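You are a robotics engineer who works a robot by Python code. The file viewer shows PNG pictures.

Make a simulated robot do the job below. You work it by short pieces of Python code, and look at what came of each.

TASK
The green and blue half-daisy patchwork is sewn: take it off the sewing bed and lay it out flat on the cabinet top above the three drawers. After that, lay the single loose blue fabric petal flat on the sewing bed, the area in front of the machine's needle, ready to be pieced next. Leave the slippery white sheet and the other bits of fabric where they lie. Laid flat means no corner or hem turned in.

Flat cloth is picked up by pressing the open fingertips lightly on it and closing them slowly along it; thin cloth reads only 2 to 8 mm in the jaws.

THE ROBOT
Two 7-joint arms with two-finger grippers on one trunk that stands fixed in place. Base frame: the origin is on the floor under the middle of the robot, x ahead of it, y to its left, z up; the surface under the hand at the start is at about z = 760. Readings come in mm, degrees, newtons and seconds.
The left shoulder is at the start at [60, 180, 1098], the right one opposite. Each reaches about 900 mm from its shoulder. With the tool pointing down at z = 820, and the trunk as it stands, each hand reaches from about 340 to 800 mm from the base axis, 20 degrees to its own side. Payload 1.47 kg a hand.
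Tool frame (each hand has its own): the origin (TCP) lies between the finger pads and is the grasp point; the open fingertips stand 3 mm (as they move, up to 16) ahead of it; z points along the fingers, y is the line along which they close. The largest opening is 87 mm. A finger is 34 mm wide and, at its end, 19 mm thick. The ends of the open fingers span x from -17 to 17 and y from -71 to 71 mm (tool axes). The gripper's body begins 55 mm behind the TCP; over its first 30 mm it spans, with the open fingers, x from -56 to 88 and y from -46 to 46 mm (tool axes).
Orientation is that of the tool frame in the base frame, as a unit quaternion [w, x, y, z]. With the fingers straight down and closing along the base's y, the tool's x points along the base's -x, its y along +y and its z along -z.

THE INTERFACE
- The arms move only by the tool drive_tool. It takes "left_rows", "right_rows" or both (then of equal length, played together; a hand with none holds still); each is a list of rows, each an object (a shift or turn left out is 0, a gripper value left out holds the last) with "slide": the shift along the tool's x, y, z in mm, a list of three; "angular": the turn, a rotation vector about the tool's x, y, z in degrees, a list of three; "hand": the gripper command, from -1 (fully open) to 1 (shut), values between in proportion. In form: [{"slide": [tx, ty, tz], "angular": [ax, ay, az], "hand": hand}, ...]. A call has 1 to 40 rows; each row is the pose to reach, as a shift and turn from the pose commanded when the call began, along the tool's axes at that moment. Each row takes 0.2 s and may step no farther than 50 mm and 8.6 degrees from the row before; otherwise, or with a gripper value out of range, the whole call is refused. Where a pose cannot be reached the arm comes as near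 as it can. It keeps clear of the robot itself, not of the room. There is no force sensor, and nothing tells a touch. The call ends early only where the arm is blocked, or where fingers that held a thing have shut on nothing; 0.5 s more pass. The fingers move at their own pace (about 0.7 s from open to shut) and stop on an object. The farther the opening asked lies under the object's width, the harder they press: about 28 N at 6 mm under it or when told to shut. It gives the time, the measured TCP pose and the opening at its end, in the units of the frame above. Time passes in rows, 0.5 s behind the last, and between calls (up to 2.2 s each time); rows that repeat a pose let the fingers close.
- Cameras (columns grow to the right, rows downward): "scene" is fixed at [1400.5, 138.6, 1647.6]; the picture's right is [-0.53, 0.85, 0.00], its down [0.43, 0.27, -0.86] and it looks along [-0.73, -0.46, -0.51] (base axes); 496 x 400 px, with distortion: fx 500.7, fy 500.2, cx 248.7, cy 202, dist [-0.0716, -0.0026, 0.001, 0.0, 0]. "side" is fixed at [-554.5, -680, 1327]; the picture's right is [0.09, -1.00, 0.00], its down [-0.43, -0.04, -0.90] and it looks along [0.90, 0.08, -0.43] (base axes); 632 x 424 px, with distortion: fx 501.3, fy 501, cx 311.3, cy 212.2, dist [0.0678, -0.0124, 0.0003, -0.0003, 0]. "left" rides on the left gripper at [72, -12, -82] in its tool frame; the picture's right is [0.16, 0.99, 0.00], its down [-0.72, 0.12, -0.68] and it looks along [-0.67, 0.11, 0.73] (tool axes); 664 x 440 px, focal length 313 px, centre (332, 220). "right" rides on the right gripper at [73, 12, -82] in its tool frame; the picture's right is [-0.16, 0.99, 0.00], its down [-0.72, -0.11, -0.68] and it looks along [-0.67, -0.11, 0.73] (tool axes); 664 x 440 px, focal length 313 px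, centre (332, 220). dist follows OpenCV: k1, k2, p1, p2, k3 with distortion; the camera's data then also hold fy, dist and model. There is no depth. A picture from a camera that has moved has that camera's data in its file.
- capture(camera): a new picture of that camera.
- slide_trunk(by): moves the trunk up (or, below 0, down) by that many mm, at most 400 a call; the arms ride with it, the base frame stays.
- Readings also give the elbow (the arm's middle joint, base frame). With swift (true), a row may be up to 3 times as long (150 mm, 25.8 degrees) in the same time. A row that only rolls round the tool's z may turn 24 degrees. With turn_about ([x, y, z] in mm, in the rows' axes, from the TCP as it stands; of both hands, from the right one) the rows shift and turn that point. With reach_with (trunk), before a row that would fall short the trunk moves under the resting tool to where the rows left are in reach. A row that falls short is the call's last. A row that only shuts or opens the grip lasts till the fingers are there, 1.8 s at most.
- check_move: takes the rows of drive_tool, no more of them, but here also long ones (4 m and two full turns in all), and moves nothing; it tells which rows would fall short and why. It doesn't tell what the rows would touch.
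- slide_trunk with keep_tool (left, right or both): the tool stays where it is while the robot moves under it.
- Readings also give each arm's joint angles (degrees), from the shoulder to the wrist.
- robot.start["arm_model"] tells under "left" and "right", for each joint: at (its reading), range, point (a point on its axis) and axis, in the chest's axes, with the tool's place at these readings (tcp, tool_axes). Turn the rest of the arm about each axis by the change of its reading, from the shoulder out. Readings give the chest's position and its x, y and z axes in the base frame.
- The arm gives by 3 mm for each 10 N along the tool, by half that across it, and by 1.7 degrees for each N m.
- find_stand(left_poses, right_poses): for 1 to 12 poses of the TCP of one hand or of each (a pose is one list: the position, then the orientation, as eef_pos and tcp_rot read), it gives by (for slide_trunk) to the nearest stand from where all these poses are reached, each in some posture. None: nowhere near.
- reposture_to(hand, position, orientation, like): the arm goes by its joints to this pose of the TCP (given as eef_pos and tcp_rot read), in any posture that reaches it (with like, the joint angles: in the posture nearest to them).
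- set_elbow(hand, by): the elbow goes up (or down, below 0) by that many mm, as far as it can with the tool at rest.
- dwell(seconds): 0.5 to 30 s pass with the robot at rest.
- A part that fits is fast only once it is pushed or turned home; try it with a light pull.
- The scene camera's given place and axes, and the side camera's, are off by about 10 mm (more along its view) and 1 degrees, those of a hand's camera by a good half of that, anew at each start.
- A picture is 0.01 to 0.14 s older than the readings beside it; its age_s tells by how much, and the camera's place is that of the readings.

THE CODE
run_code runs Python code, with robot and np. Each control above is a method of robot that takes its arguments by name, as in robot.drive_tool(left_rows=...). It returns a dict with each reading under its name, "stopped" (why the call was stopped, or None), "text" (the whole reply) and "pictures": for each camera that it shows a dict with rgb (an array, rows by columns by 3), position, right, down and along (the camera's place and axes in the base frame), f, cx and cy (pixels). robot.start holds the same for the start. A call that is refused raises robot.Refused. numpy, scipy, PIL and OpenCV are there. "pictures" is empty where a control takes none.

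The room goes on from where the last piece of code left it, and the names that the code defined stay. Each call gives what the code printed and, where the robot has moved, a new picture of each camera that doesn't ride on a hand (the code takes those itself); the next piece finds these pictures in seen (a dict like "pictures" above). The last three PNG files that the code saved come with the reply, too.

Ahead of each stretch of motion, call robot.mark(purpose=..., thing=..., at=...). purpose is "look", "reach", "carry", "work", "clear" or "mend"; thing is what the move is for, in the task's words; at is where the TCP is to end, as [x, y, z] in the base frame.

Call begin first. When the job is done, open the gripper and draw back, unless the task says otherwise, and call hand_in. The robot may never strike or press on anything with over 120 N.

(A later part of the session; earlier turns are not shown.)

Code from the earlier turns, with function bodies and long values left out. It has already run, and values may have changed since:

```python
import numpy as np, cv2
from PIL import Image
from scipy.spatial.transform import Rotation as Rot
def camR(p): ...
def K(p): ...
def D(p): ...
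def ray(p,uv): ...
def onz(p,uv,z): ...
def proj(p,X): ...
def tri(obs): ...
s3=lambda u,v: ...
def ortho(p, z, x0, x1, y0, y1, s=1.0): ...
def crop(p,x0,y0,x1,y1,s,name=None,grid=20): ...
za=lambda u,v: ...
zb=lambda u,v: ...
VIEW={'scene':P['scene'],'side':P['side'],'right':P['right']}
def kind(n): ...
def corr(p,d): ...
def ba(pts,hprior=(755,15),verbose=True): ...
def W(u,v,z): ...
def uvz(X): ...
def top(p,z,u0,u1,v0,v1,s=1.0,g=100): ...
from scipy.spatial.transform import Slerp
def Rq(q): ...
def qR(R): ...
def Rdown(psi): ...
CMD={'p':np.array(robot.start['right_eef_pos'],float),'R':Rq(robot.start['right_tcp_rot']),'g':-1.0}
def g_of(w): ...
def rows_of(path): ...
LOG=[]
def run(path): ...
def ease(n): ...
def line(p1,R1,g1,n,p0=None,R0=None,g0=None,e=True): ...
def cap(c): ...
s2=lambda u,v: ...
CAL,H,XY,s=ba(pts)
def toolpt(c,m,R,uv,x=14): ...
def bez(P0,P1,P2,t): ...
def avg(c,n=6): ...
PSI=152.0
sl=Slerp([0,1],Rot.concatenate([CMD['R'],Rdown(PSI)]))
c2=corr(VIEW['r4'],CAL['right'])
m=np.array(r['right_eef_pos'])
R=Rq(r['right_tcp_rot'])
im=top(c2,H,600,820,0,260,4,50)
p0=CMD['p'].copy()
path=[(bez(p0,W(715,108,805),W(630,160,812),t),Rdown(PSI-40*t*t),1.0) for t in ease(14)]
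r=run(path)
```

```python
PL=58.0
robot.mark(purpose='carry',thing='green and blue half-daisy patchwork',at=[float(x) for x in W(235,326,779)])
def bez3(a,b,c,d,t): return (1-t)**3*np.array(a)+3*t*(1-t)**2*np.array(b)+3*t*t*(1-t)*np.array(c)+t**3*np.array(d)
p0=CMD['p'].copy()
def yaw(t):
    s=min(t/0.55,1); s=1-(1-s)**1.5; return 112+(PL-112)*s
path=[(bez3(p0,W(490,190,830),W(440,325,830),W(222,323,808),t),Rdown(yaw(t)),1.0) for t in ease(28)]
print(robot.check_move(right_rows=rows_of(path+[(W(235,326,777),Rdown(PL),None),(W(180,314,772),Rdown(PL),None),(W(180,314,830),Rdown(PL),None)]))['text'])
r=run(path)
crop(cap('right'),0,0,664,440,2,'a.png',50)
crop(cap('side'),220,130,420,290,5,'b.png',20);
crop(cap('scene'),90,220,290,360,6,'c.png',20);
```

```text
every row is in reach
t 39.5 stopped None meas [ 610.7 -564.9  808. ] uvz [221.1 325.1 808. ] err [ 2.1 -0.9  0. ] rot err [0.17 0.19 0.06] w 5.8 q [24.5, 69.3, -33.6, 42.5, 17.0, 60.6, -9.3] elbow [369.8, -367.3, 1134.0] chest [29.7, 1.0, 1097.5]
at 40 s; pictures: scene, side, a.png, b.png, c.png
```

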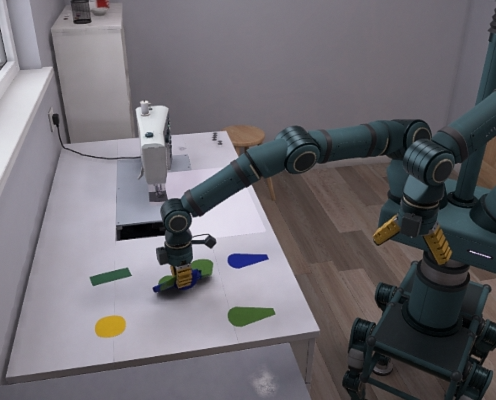

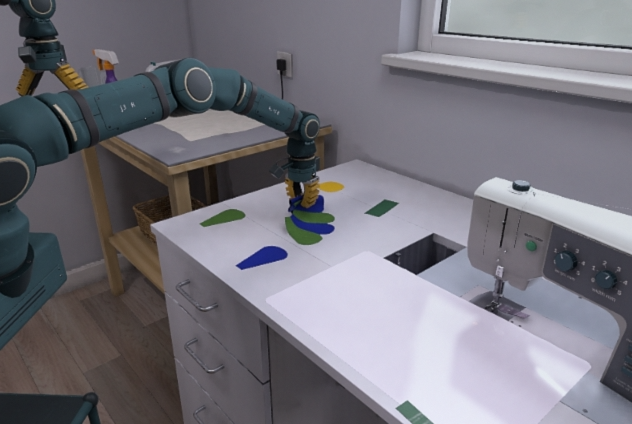

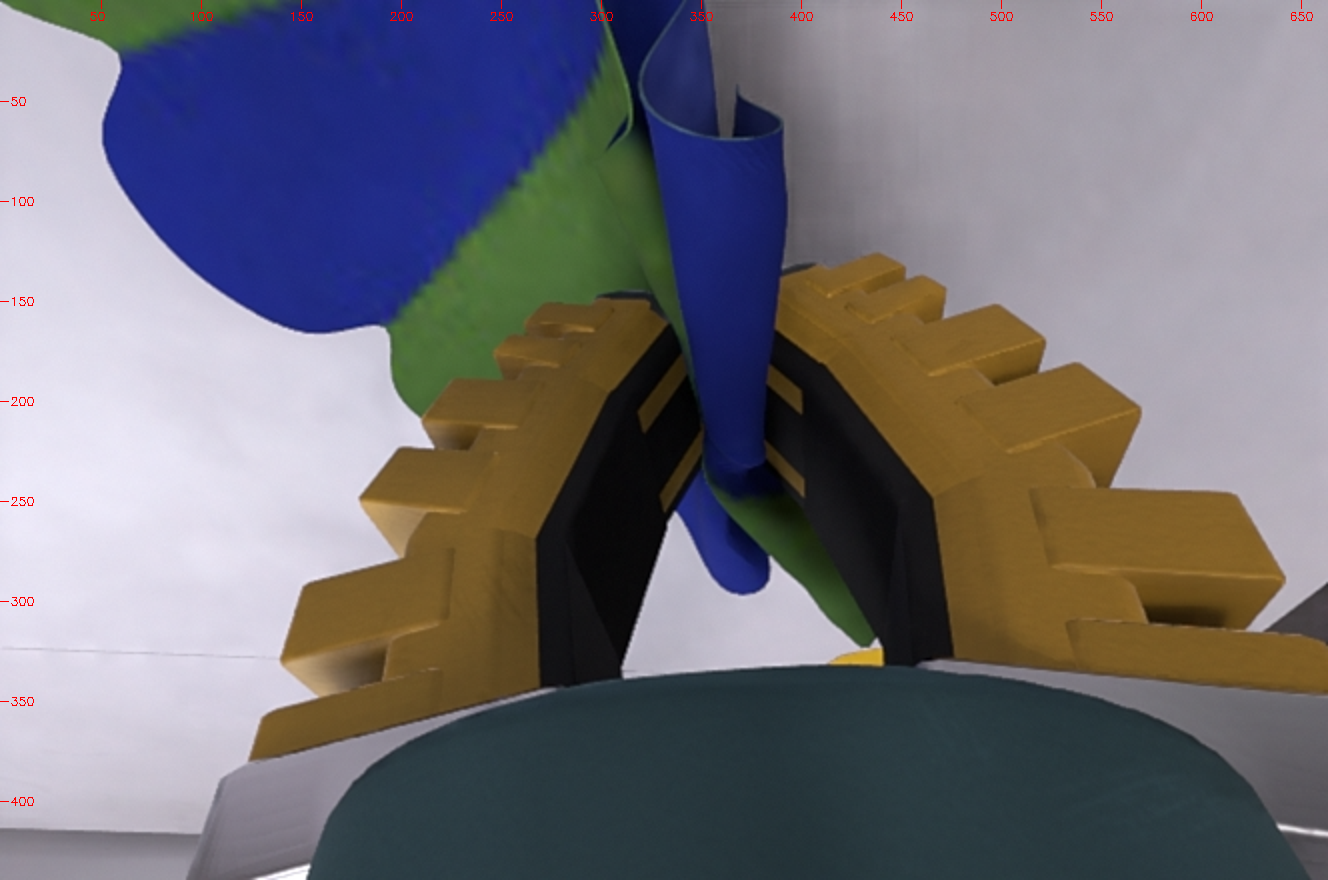

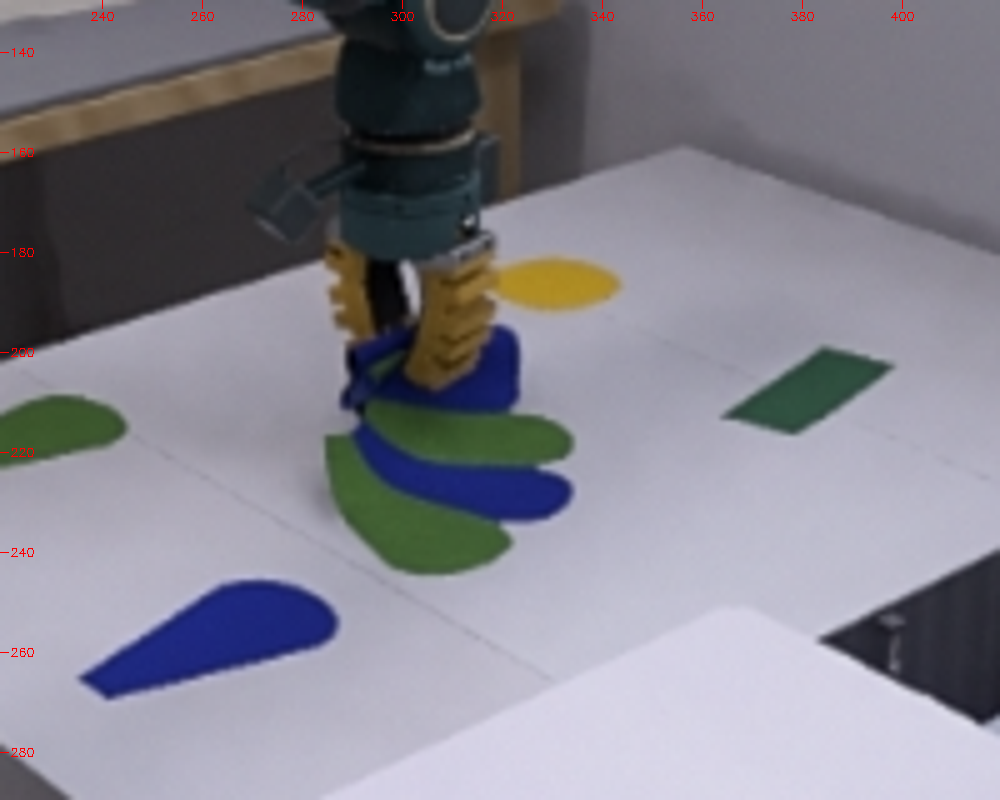

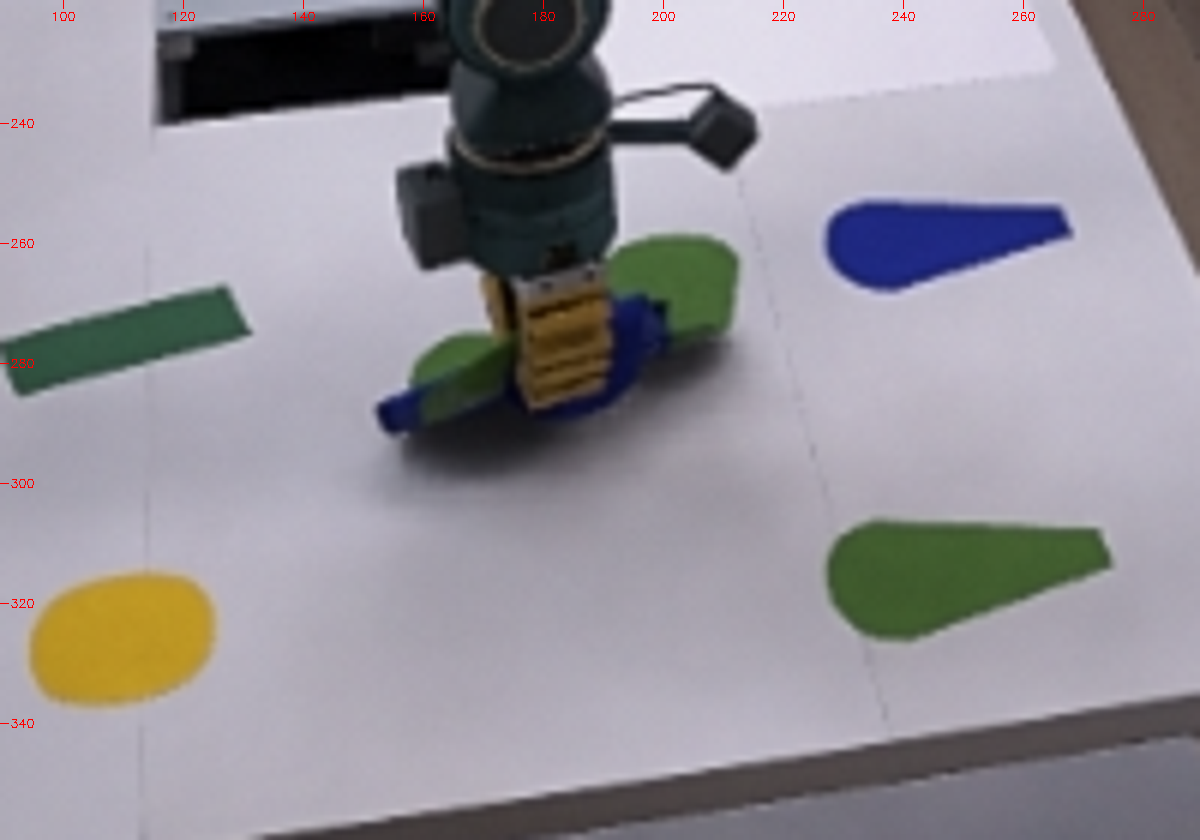

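```python
cs=avg('scene',3); cd=avg('side',3); cr=corr(cap('right'),CAL['right'])
Image.fromarray(np.hstack([top(cd,H,20,470,100,600,1.6,50),top(cs,H,20,470,100,600,1.6,50)])).save('a.png')
Image.fromarray(top(cr,H,20,470,100,600,2,50)).save('b.png')
print(uvz(onz(cr,[s2(119,53),s2(385,325)],H)).round(0))
```

```text
[[324. 291. 758.]
 [292. 344. 758.]]
at 40 s; pictures: a.png, b.png
```

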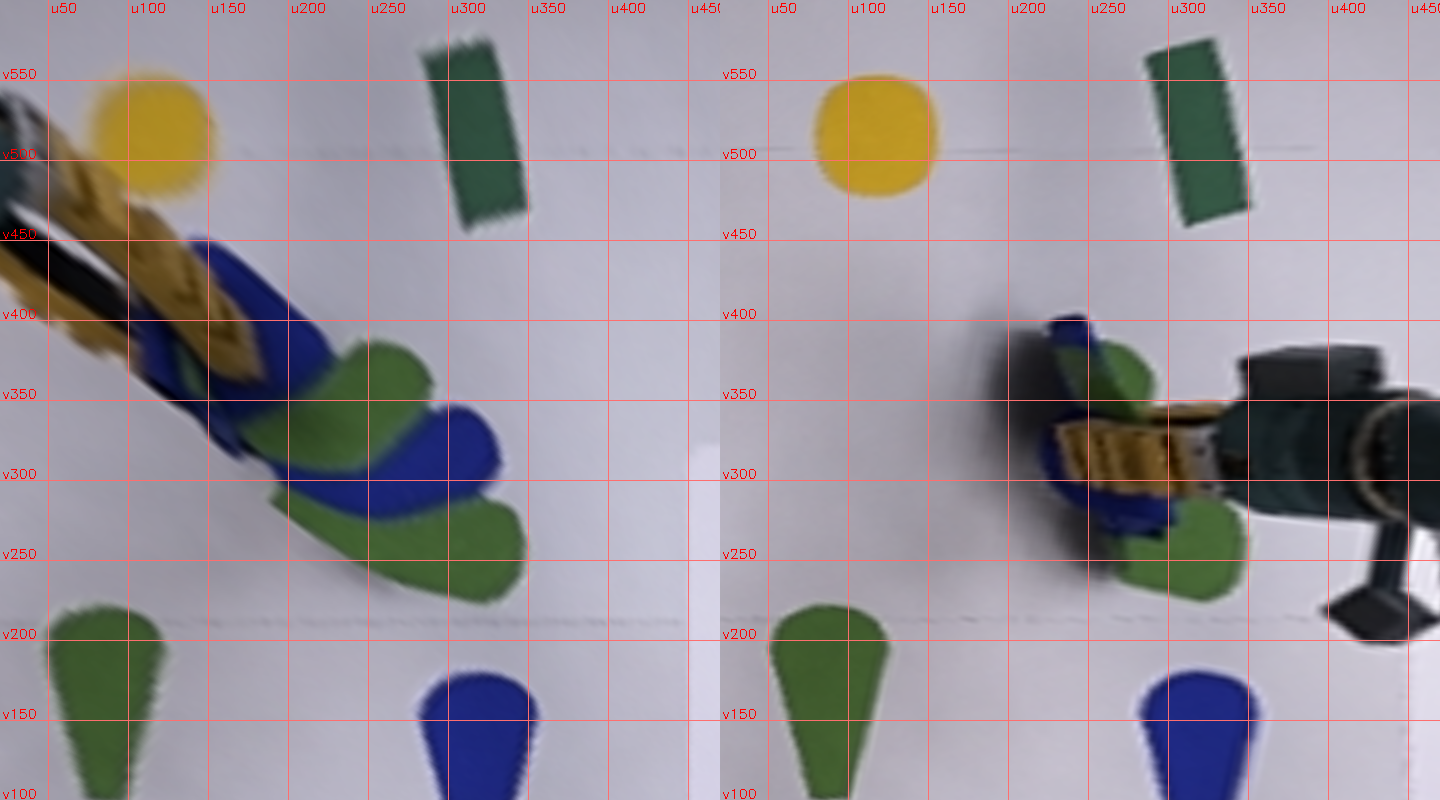

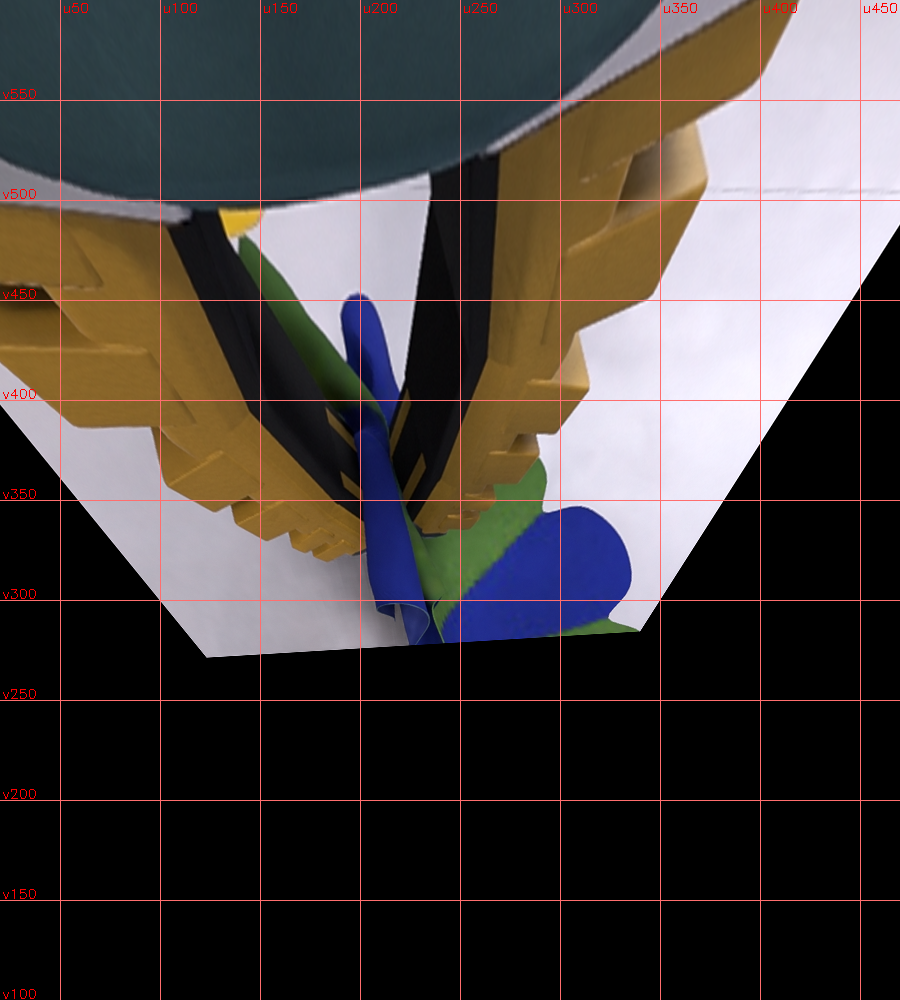

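```python
robot.mark(purpose='carry',thing='green and blue half-daisy patchwork',at=[float(x) for x in W(244,329,780)])
p0=CMD['p'].copy()
r=run([(bez(p0,W(226,324,794),W(244,329,780),t),Rdown(PL),1.0) for t in ease(7)])
crop(cap('right'),0,0,664,440,2,'a.png',50)
crop(cap('side'),250,160,390,270,7,'b.png',20);
crop(cap('scene'),130,240,240,330,9,'c.png',20);
```

```text
t 41.8 stopped None meas [ 600.1 -584.4  777.8] uvz [242.4 331.4 777.8] err [ 2.8 -0.6 -2.2] rot err [0.28 0.16 0.06] w 5.8 q [28.3, 72.7, -32.7, 38.3, 17.3, 60.4, -10.7] elbow [364.4, -382.6, 1105.6] chest [29.6, 1.0, 1097.5]
at 42 s; pictures: scene, side, a.png, b.png, c.png
```

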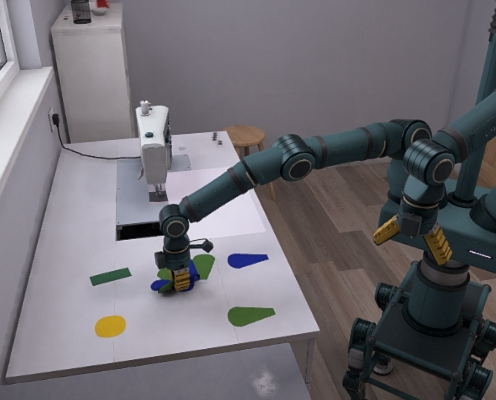

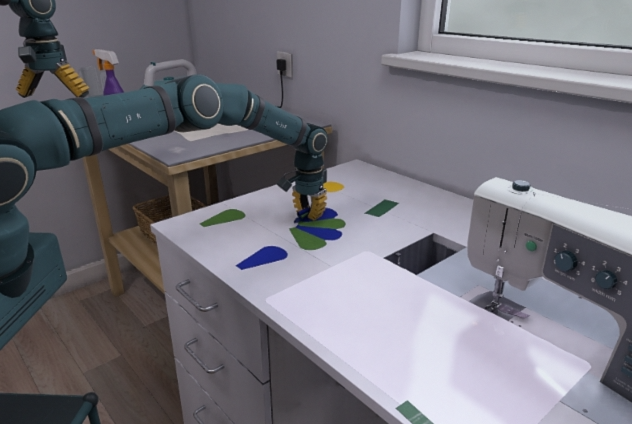

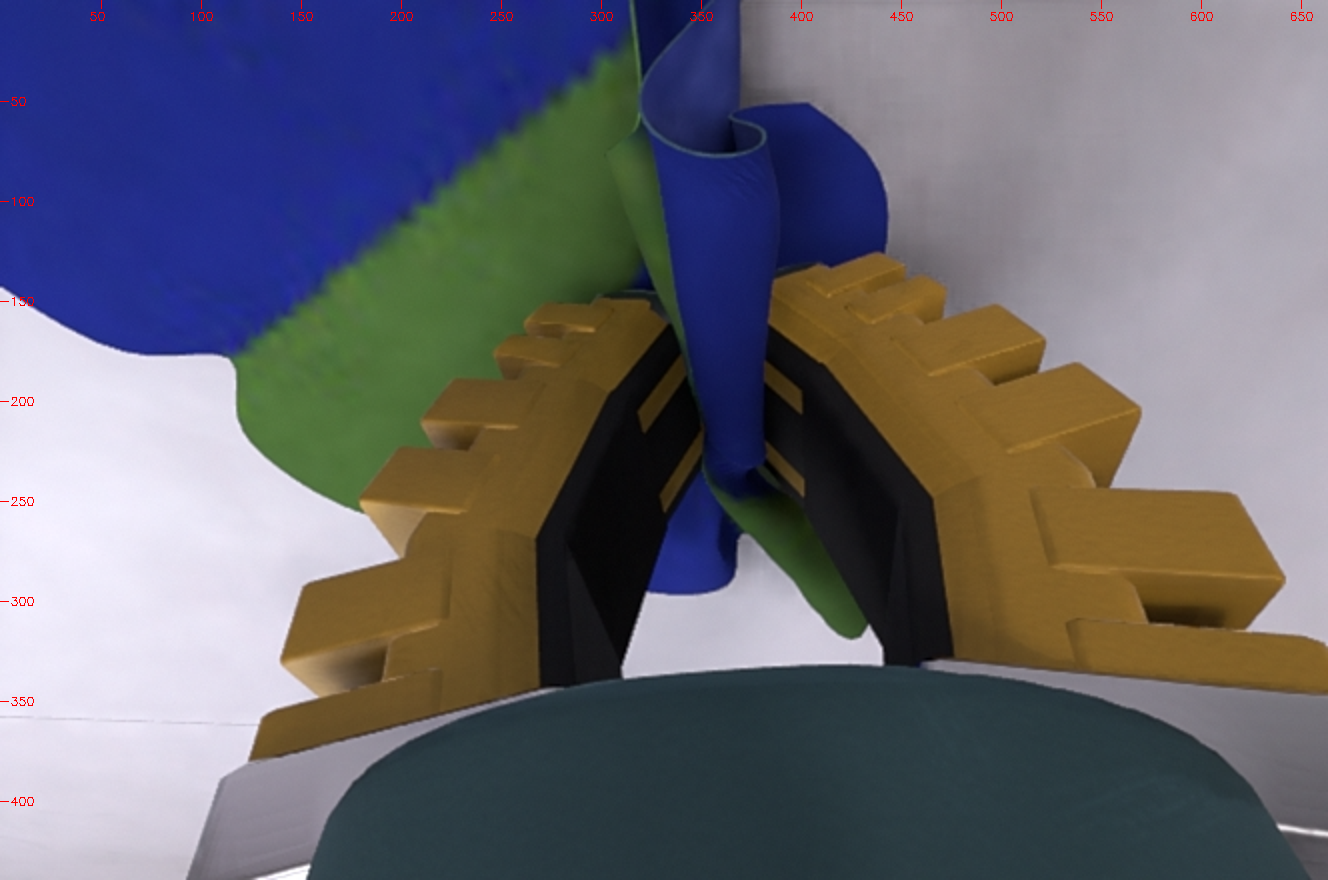

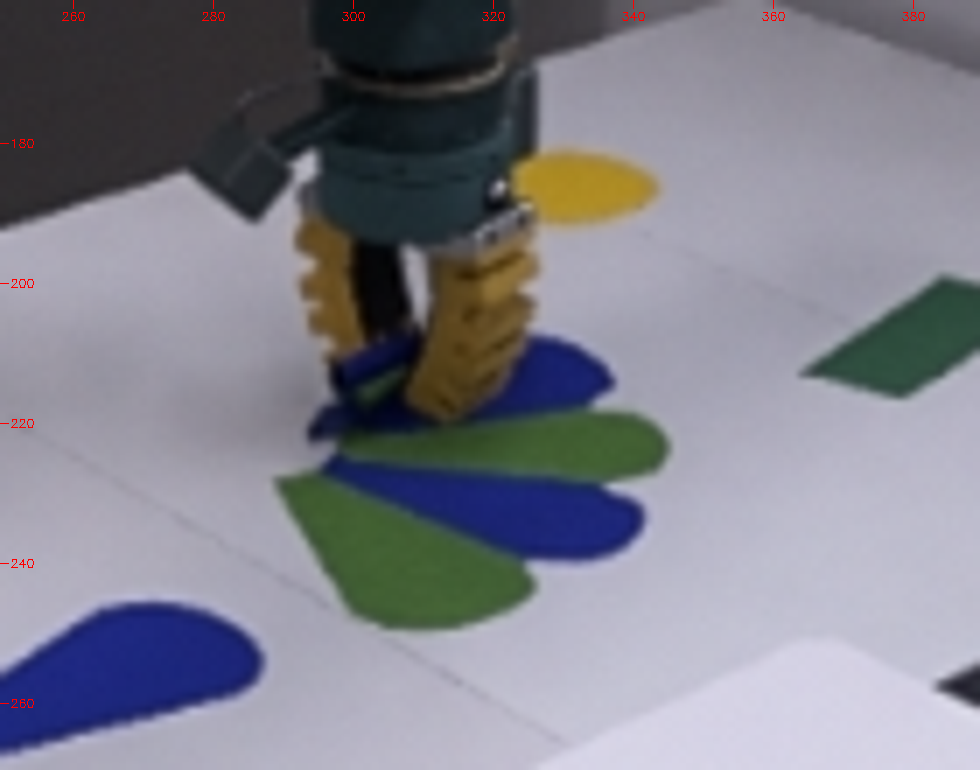

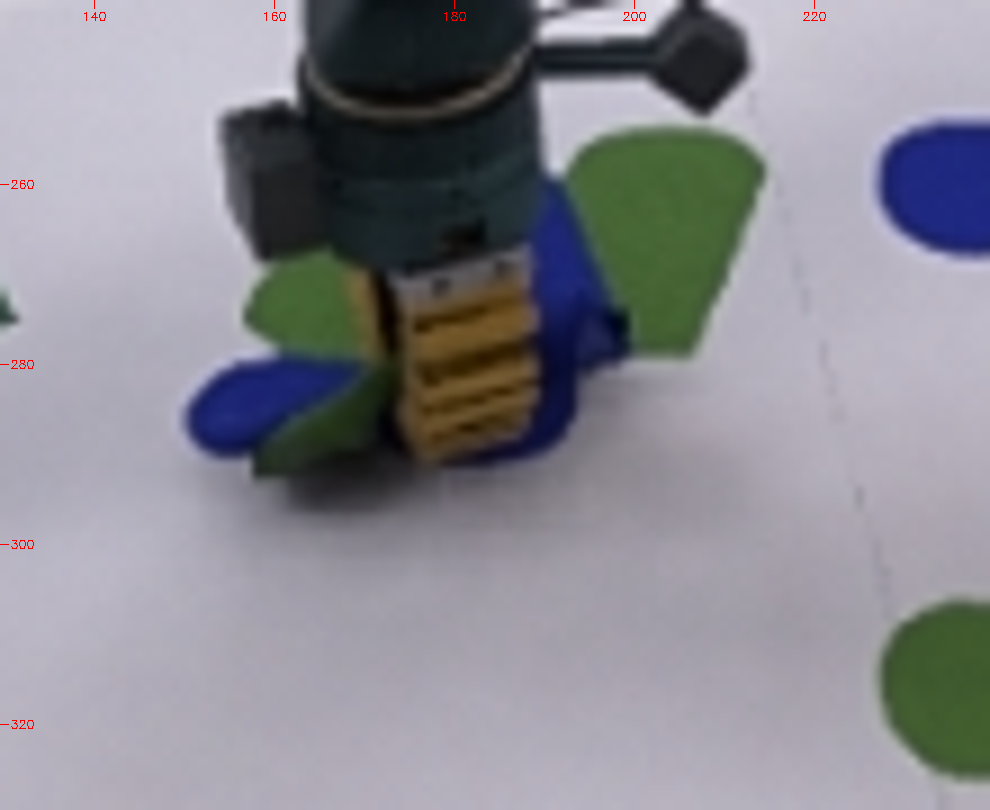

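```python
ydir=Rdown(PL).apply([0,1,0]); p0=CMD['p'].copy()
half=lambda w: np.interp(w,[0,5.8,52.6,75,87],[7,10,36,52,61])
tipz=lambda w: np.interp(w,[0,5,15,24,33,42,50,58,66,75,87],[14.8,15.2,15.8,16,15.8,15.3,14.5,13.1,11.1,8.4,3])
def at(w,dz=0):
    p=p0+ydir*(half(w)-10); p[2]=761.3+tipz(w)+dz; return p
robot.mark(purpose='clear',thing='green and blue half-daisy patchwork',at=[float(x) for x in at(76,70)])
ws=[14,22,30,38,46,54,62,69,76]
path=[(at(5.8),Rdown(PL),1.0)]
prev=[9]+ws[:-1]
path+=[(at(wp),Rdown(PL),g_of(w)) for w,wp in zip(ws,prev)]
path+=[(at(76),Rdown(PL),g_of(76))]
path+=[(at(76,70*t),Rdown(PL),g_of(76)) for t in ease(6)]
r=run(path)
crop(cap('right'),0,0,664,440,2,'a.png',50)
crop(cap('side'),230,160,390,270,7,'b.png',20);
crop(cap('scene'),120,240,240,340,9,'c.png',20);
```

```text
t 45.7 stopped None meas [ 621.3 -548.3  839.1] uvz [201.9 320.8 839.1] err [ 1.4 -0.7 -0.1] rot err [ 0.    0.   -0.05] w 77.7 q [20.7, 66.6, -36.0, 45.5, 18.3, 61.7, -8.6] elbow [375.1, -353.4, 1157.9] chest [30.2, -0.9, 1097.9]
at 46 s; pictures: scene, side, a.png, b.png, c.png
```

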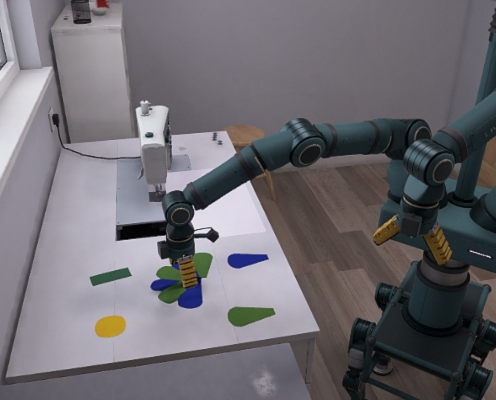

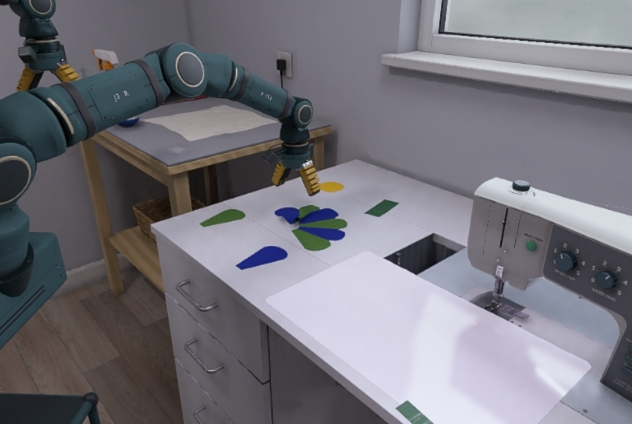

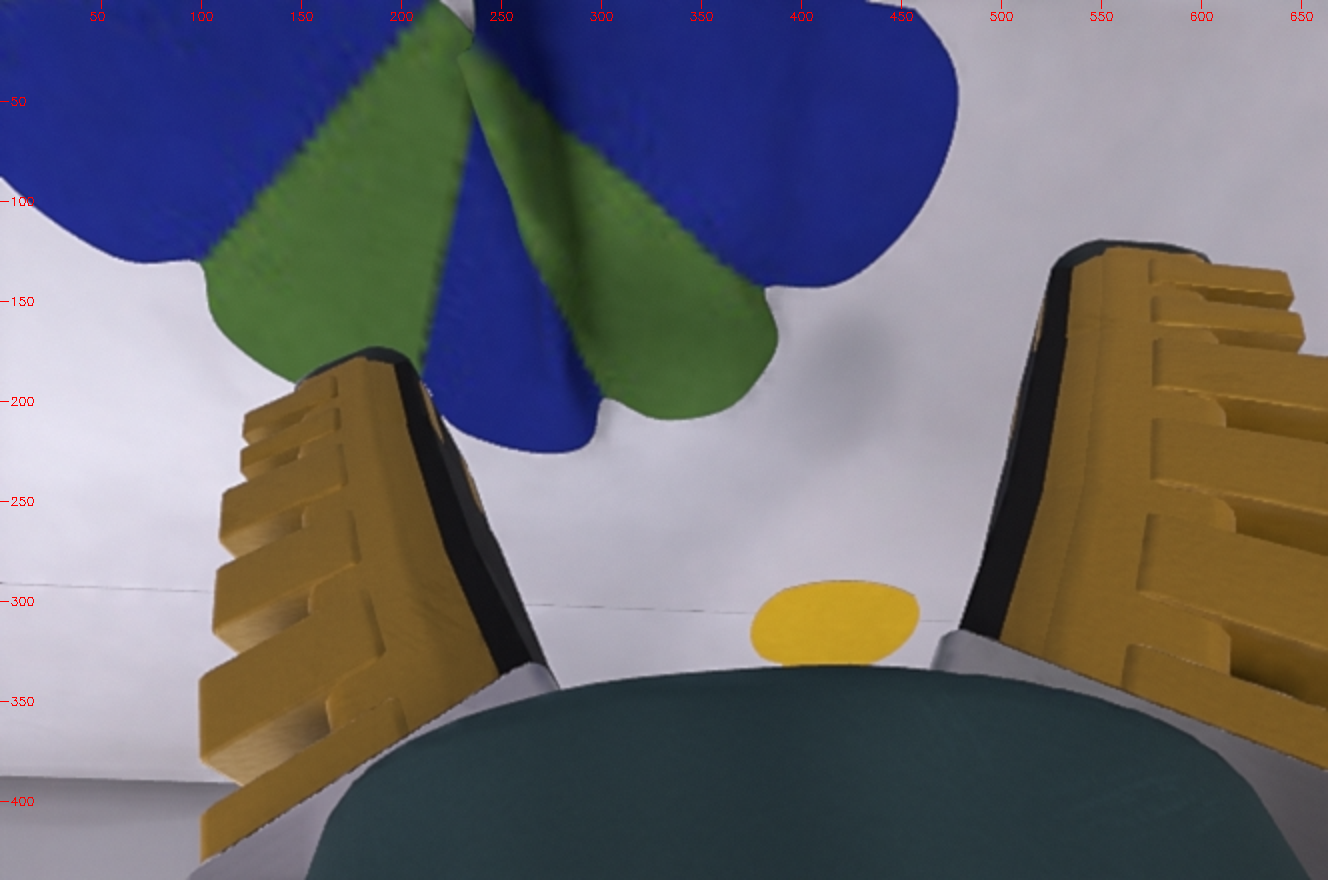

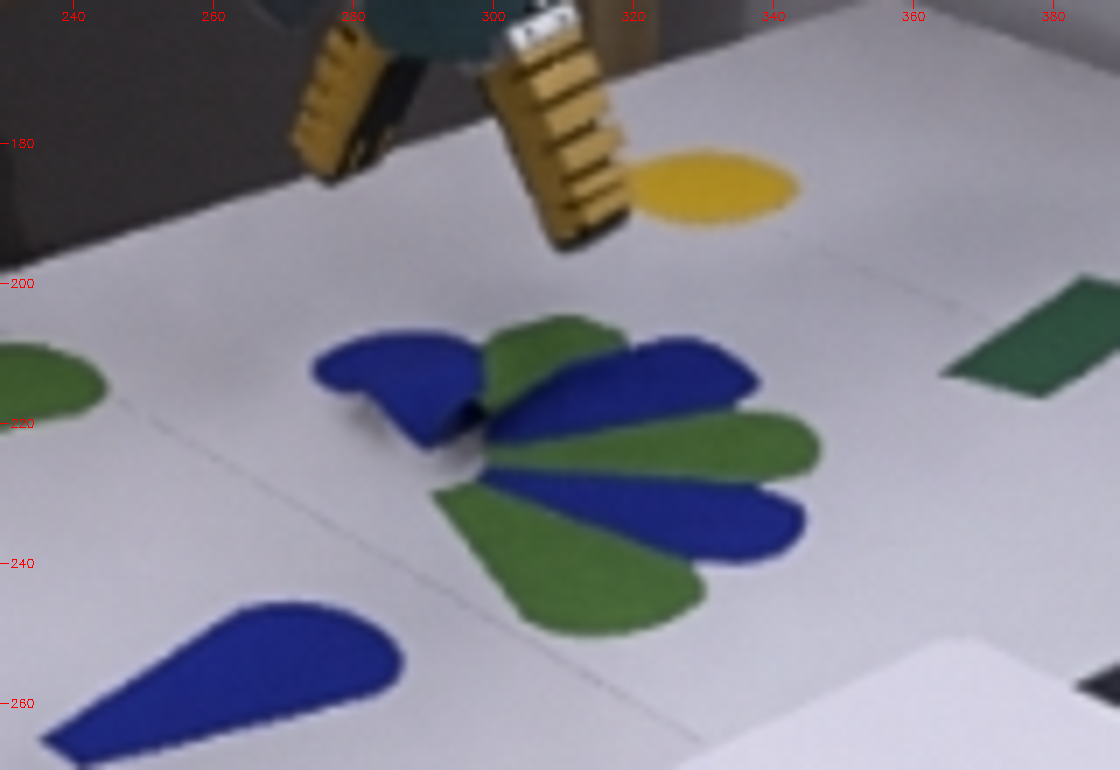

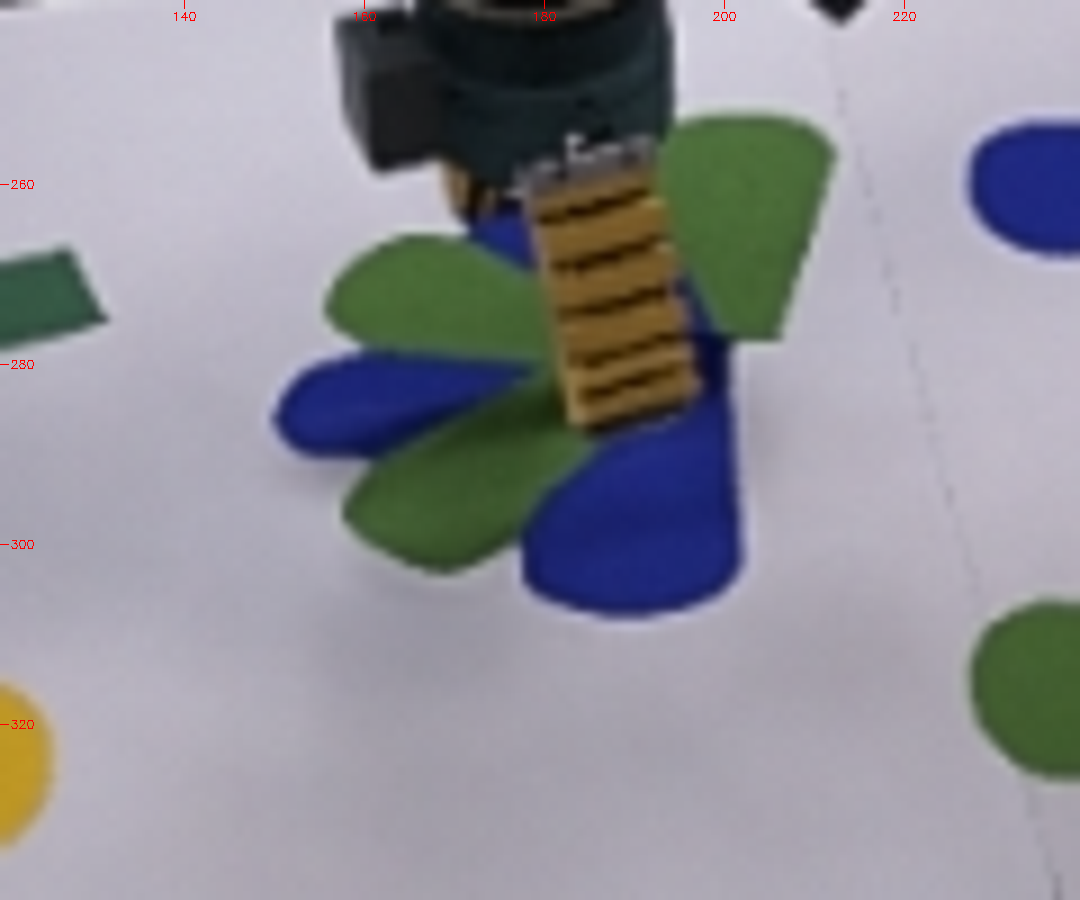

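```python
cs=avg('scene',4); cd=avg('side',4); cr=corr(cap('right'),CAL['right'])
Image.fromarray(np.hstack([top(cd,H,70,420,180,470,2.2,50),top(cs,H,70,420,180,470,2.2,50)])).save('a.png')
Image.fromarray(top(cr,H,70,420,180,470,3,50)).save('b.png')
N=uvz(onz(cr,[s2(765,287),s2(603,398),s2(201,262)],H)); print(N.round(1))
print('n12-n56',np.linalg.norm(N[0]-N[2]),np.linalg.norm(XY['n12']-XY['n56']),'n23-n56',np.linalg.norm(N[1]-N[2]),np.linalg.norm(XY['n23']-XY['n56']))
crop(cd,265,195,355,258,12,'c.png',10);
print(r['text'])
```

```text
[[181.9 338.9 758.2]
 [226.6 380.8 758.2]
 [333.3 340.6 758.2]]
n12-n56 151.38578233537245 207.89240847380938 n23-n56 114.04849286378084 168.84817016359005
clock: 45.7
left_eef_pos: [550.6, -15.2, 1076.3]
left_tcp_rot: [0.0, 0.0, 1.0, 0.001]
left_grip_width: 86.8
left_joint angles: [-30.9, 38.4, -7.0, 88.4, -15.5, 62.9, 33.3]
left_elbow: [280.2, 150.7, 1388.6]
right_eef_pos: [621.3, -548.3, 839.1]
right_tcp_rot: [0.0, 0.276, 0.961, 0.0]
right_grip_width: 77.7
right_joint angles: [20.7, 66.6, -36.0, 45.5, 18.3, 61.7, -8.6]
right_elbow: [375.1, -353.4, 1157.9]
right joints allow a turn about the tool's z of: [190.0, -180.0]
trunk travel left (down, up): [-97.0, 133.0]
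chest position: [30.2, -0.9, 1097.9]
chest axes: [[1.0, 0.0, 0.0], [0.0, 1.0, 0.0], [0.0, 0.0, 1.0]]
at 46 s; pictures: a.png, b.png, c.png
```

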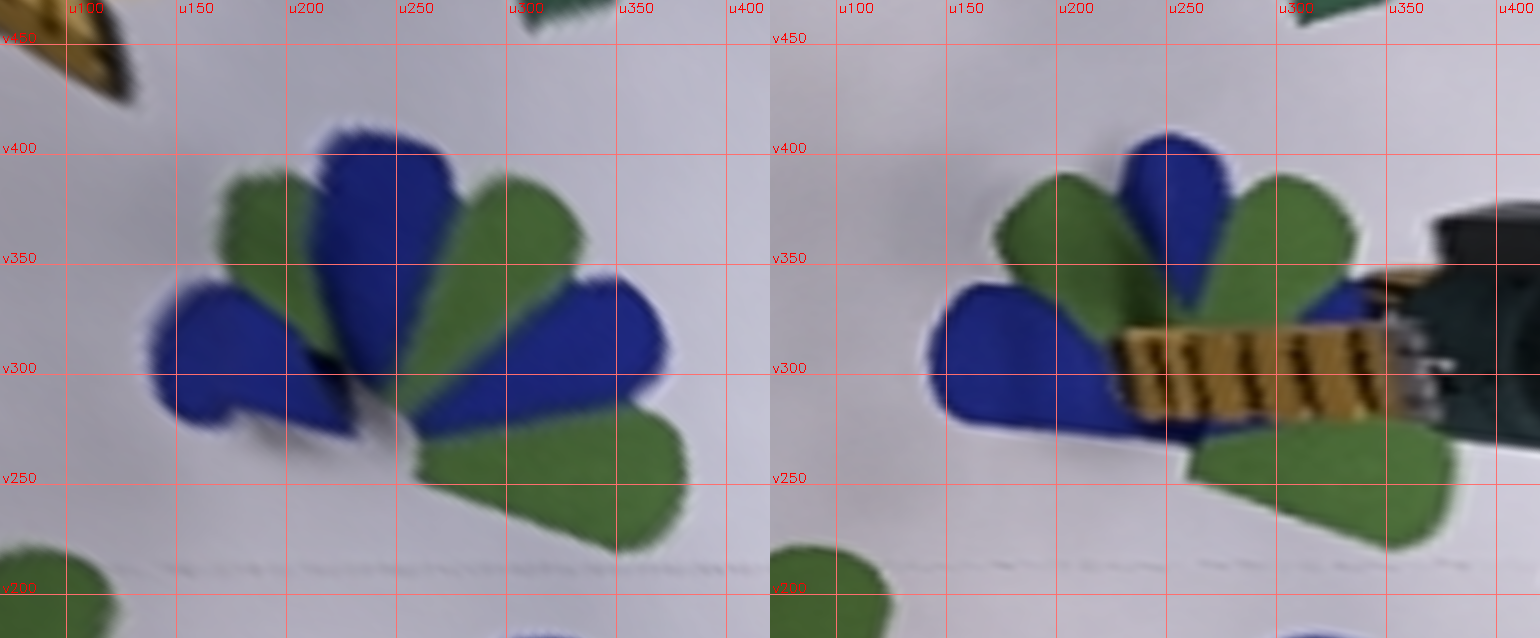

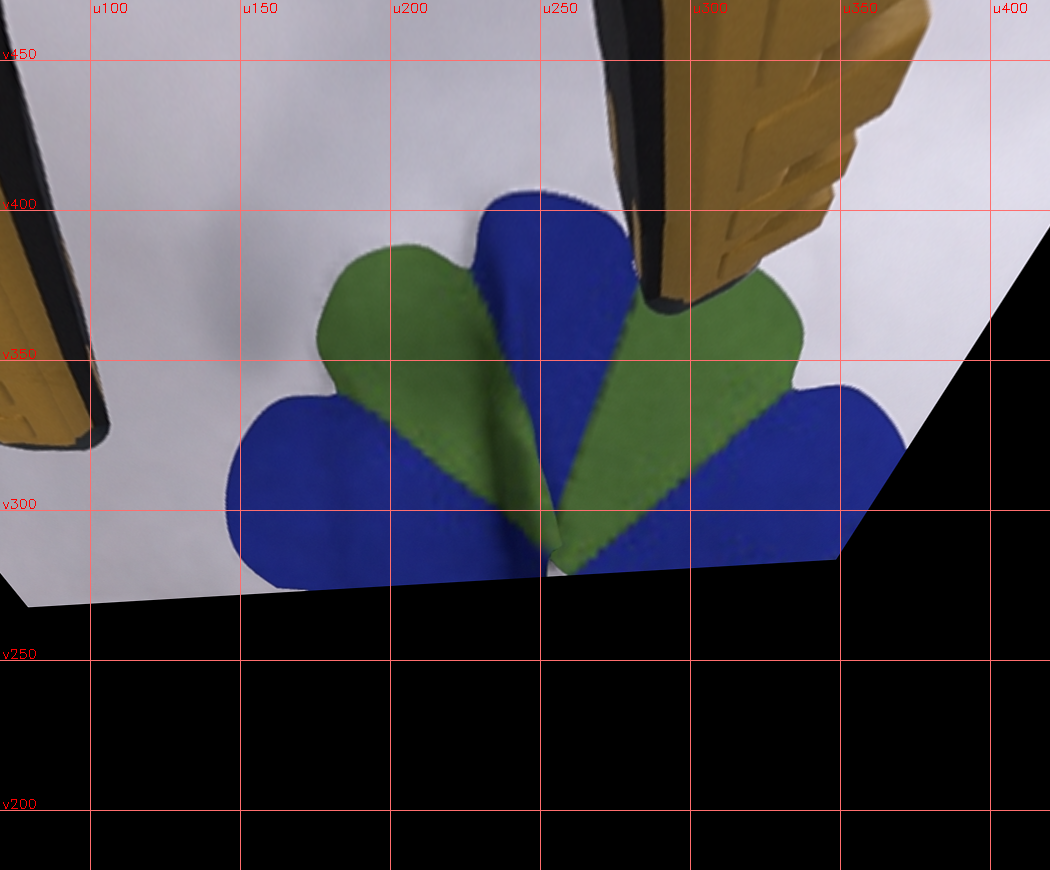

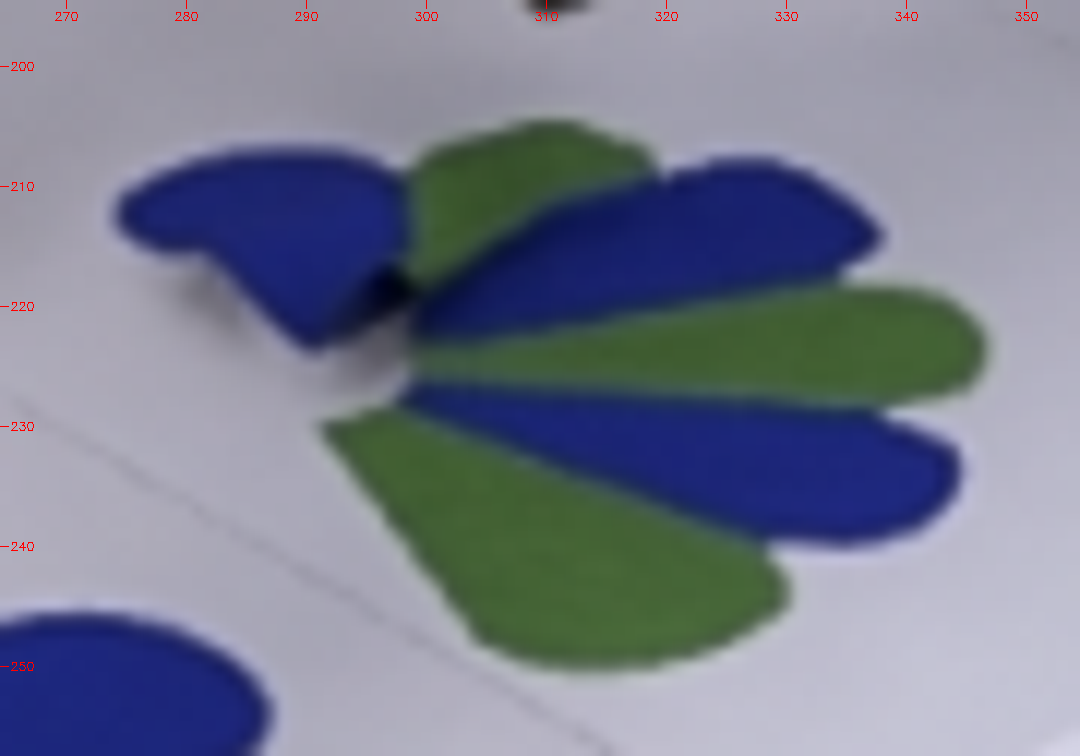

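```python
m=np.array(r['right_eef_pos']); R=Rq(r['right_tcp_rot'])
for w,a,b in [(0,(790,267),(640,290)),(42.7,(935,243),(545,301)),(52.6,(960,240),(505,308)),(75.2,(1100,239),(395,341)),(77.7,(1110,239),(378,347)),(86.6,(1190,246),(320,374))]:
    print(w,toolpt(cr,m,R,s2(*a),15.5),toolpt(cr,m,R,s2(*b),15.5))
am=robot.start['arm_model']['right']
def fk(rr):
    q=np.array(rr['right_joint angles'])-np.array(am['at']); p=np.array(am['tcp'],float)
    for i in range(6,-1,-1):
        p=Rot.from_rotvec(np.radians(q[i])*np.array(am['axis'][i])).apply(p-am['point'][i])+am['point'][i]
    return p+np.array(rr['chest position'])
for rr in LOG: print(rr['right_eef_pos'],fk(rr).round(1),rr['right_grip_width'])
# height of the pleat's top at the centre hole
print(uvz(tri([(cr,s2(459,57)),(cd,(297.5,216.5))])[0]).round(0))
```

```text
0 [15.5 15.  21.3] [ 15.5 -10.1  21.2]
42.7 [15.5 38.1 21.9] [ 15.5 -26.9  22.4]
52.6 [15.5 41.9 21.7] [ 15.5 -34.1  22.1]
75.2 [15.5 59.9 15.7] [ 15.5 -52.7  16.5]
77.7 [15.5 61.1 15.2] [ 15.5 -55.4  15.4]
86.6 [15.5 69.2 10.2] [ 15.5 -63.6   9.6]
[107.3, -755.8, 880.2] [ 107.3 -753.1  879.8] 52.6
[107.7, -761.8, 798.1] [ 107.7 -761.6  799. ] 52.6
[107.0, -767.3, 778.6] [ 106.3 -765.9  777. ] 42.7
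[105.2, -766.0, 777.8] [ 105.7 -765.5  777.2] 5.5
[140.9, -772.2, 946.9] [ 139.8 -770.8  945.7] 0.0
[94.5, -761.9, 789.4] [  94.1 -761.2  789.2] 75.2
[97.3, -764.8, 775.8] [  97.3 -763.9  774.7] 5.8
[206.5, -734.2, 809.7] [ 205.3 -734.9  810.8] 5.8
[610.7, -564.9, 808.0] [ 610.8 -563.6  807.7] 5.8
[600.1, -584.4, 777.8] [ 598.9 -582.3  778.6] 5.8
[621.3, -548.3, 839.1] [ 620.9 -548.8  837.4] 77.7
[249. 282. 783.]
at 46 s; pictures: none, as the robot has not moved
```

```python
tipz=lambda w: np.interp(w,[0,25,42,52,59,66,75,78,82,87],[14.7,16,15.7,15.2,14,12.3,9.6,8.6,6.5,3.3])
Y=37.0
robot.mark(purpose='work',thing='green and blue half-daisy patchwork',at=[float(x) for x in W(222,314,763)])
p0=CMD['p'].copy(); sl=Slerp([0,1],Rot.concatenate([CMD['R'],Rdown(Y)]))
path=[(bez(p0,W(240,311,825),W(240,311,788),t),sl(min(t*1.1,1)),g_of(58)) for t in [.08,.25,.47,.69,.87,1]]
path+=[(W(240,311,z),Rdown(Y),g_of(58)) for z in (781,776.5,773.7)]
p1=W(240,311,0); yd=Rdown(Y).apply([0,1,0])
def at(w,wz,dz=0):
    p=p1+yd*(half(w)-half(58)); p[2]=759.5+tipz(wz)+dz; return p
ws=[64,70,76,82,87]
path+=[(at(wp,(w+wp)/2),Rdown(Y),g_of(w)) for w,wp in zip(ws,[60]+ws[:-1])]
path+=[(at(87,87),Rdown(Y),-1.0)]*2
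path+=[(at(87,87,75*t),Rdown(Y),-1.0) for t in [.03,.1,.3,.6,.87,1]]
r=run(path)
cs=avg('scene',3); cd=avg('side',3); cr=corr(cap('right'),CAL['right'])
crop(cr,0,0,664,440,2,'a.png',50)
crop(cd,250,180,360,260,10,'b.png',10);
Image.fromarray(np.hstack([top(cd,H,70,420,180,470,2.2,50),top(cs,H,70,420,180,470,2.2,50)])).save('c.png')
```

```text
t 50.6 stopped None meas [ 603.9 -555.6  836.5] uvz [219.4 313.7 836.5] err [-0.4 -0.1 -1.3] rot err [-0.05 -0.1  -0.13] w 87.3 q [19.0, 65.2, -40.6, 50.6, 23.2, 59.5, 8.3] elbow [375.3, -350.4, 1172.1] chest [30.5, -0.2, 1096.1]
at 51 s; pictures: scene, side, a.png, b.png, c.png
```

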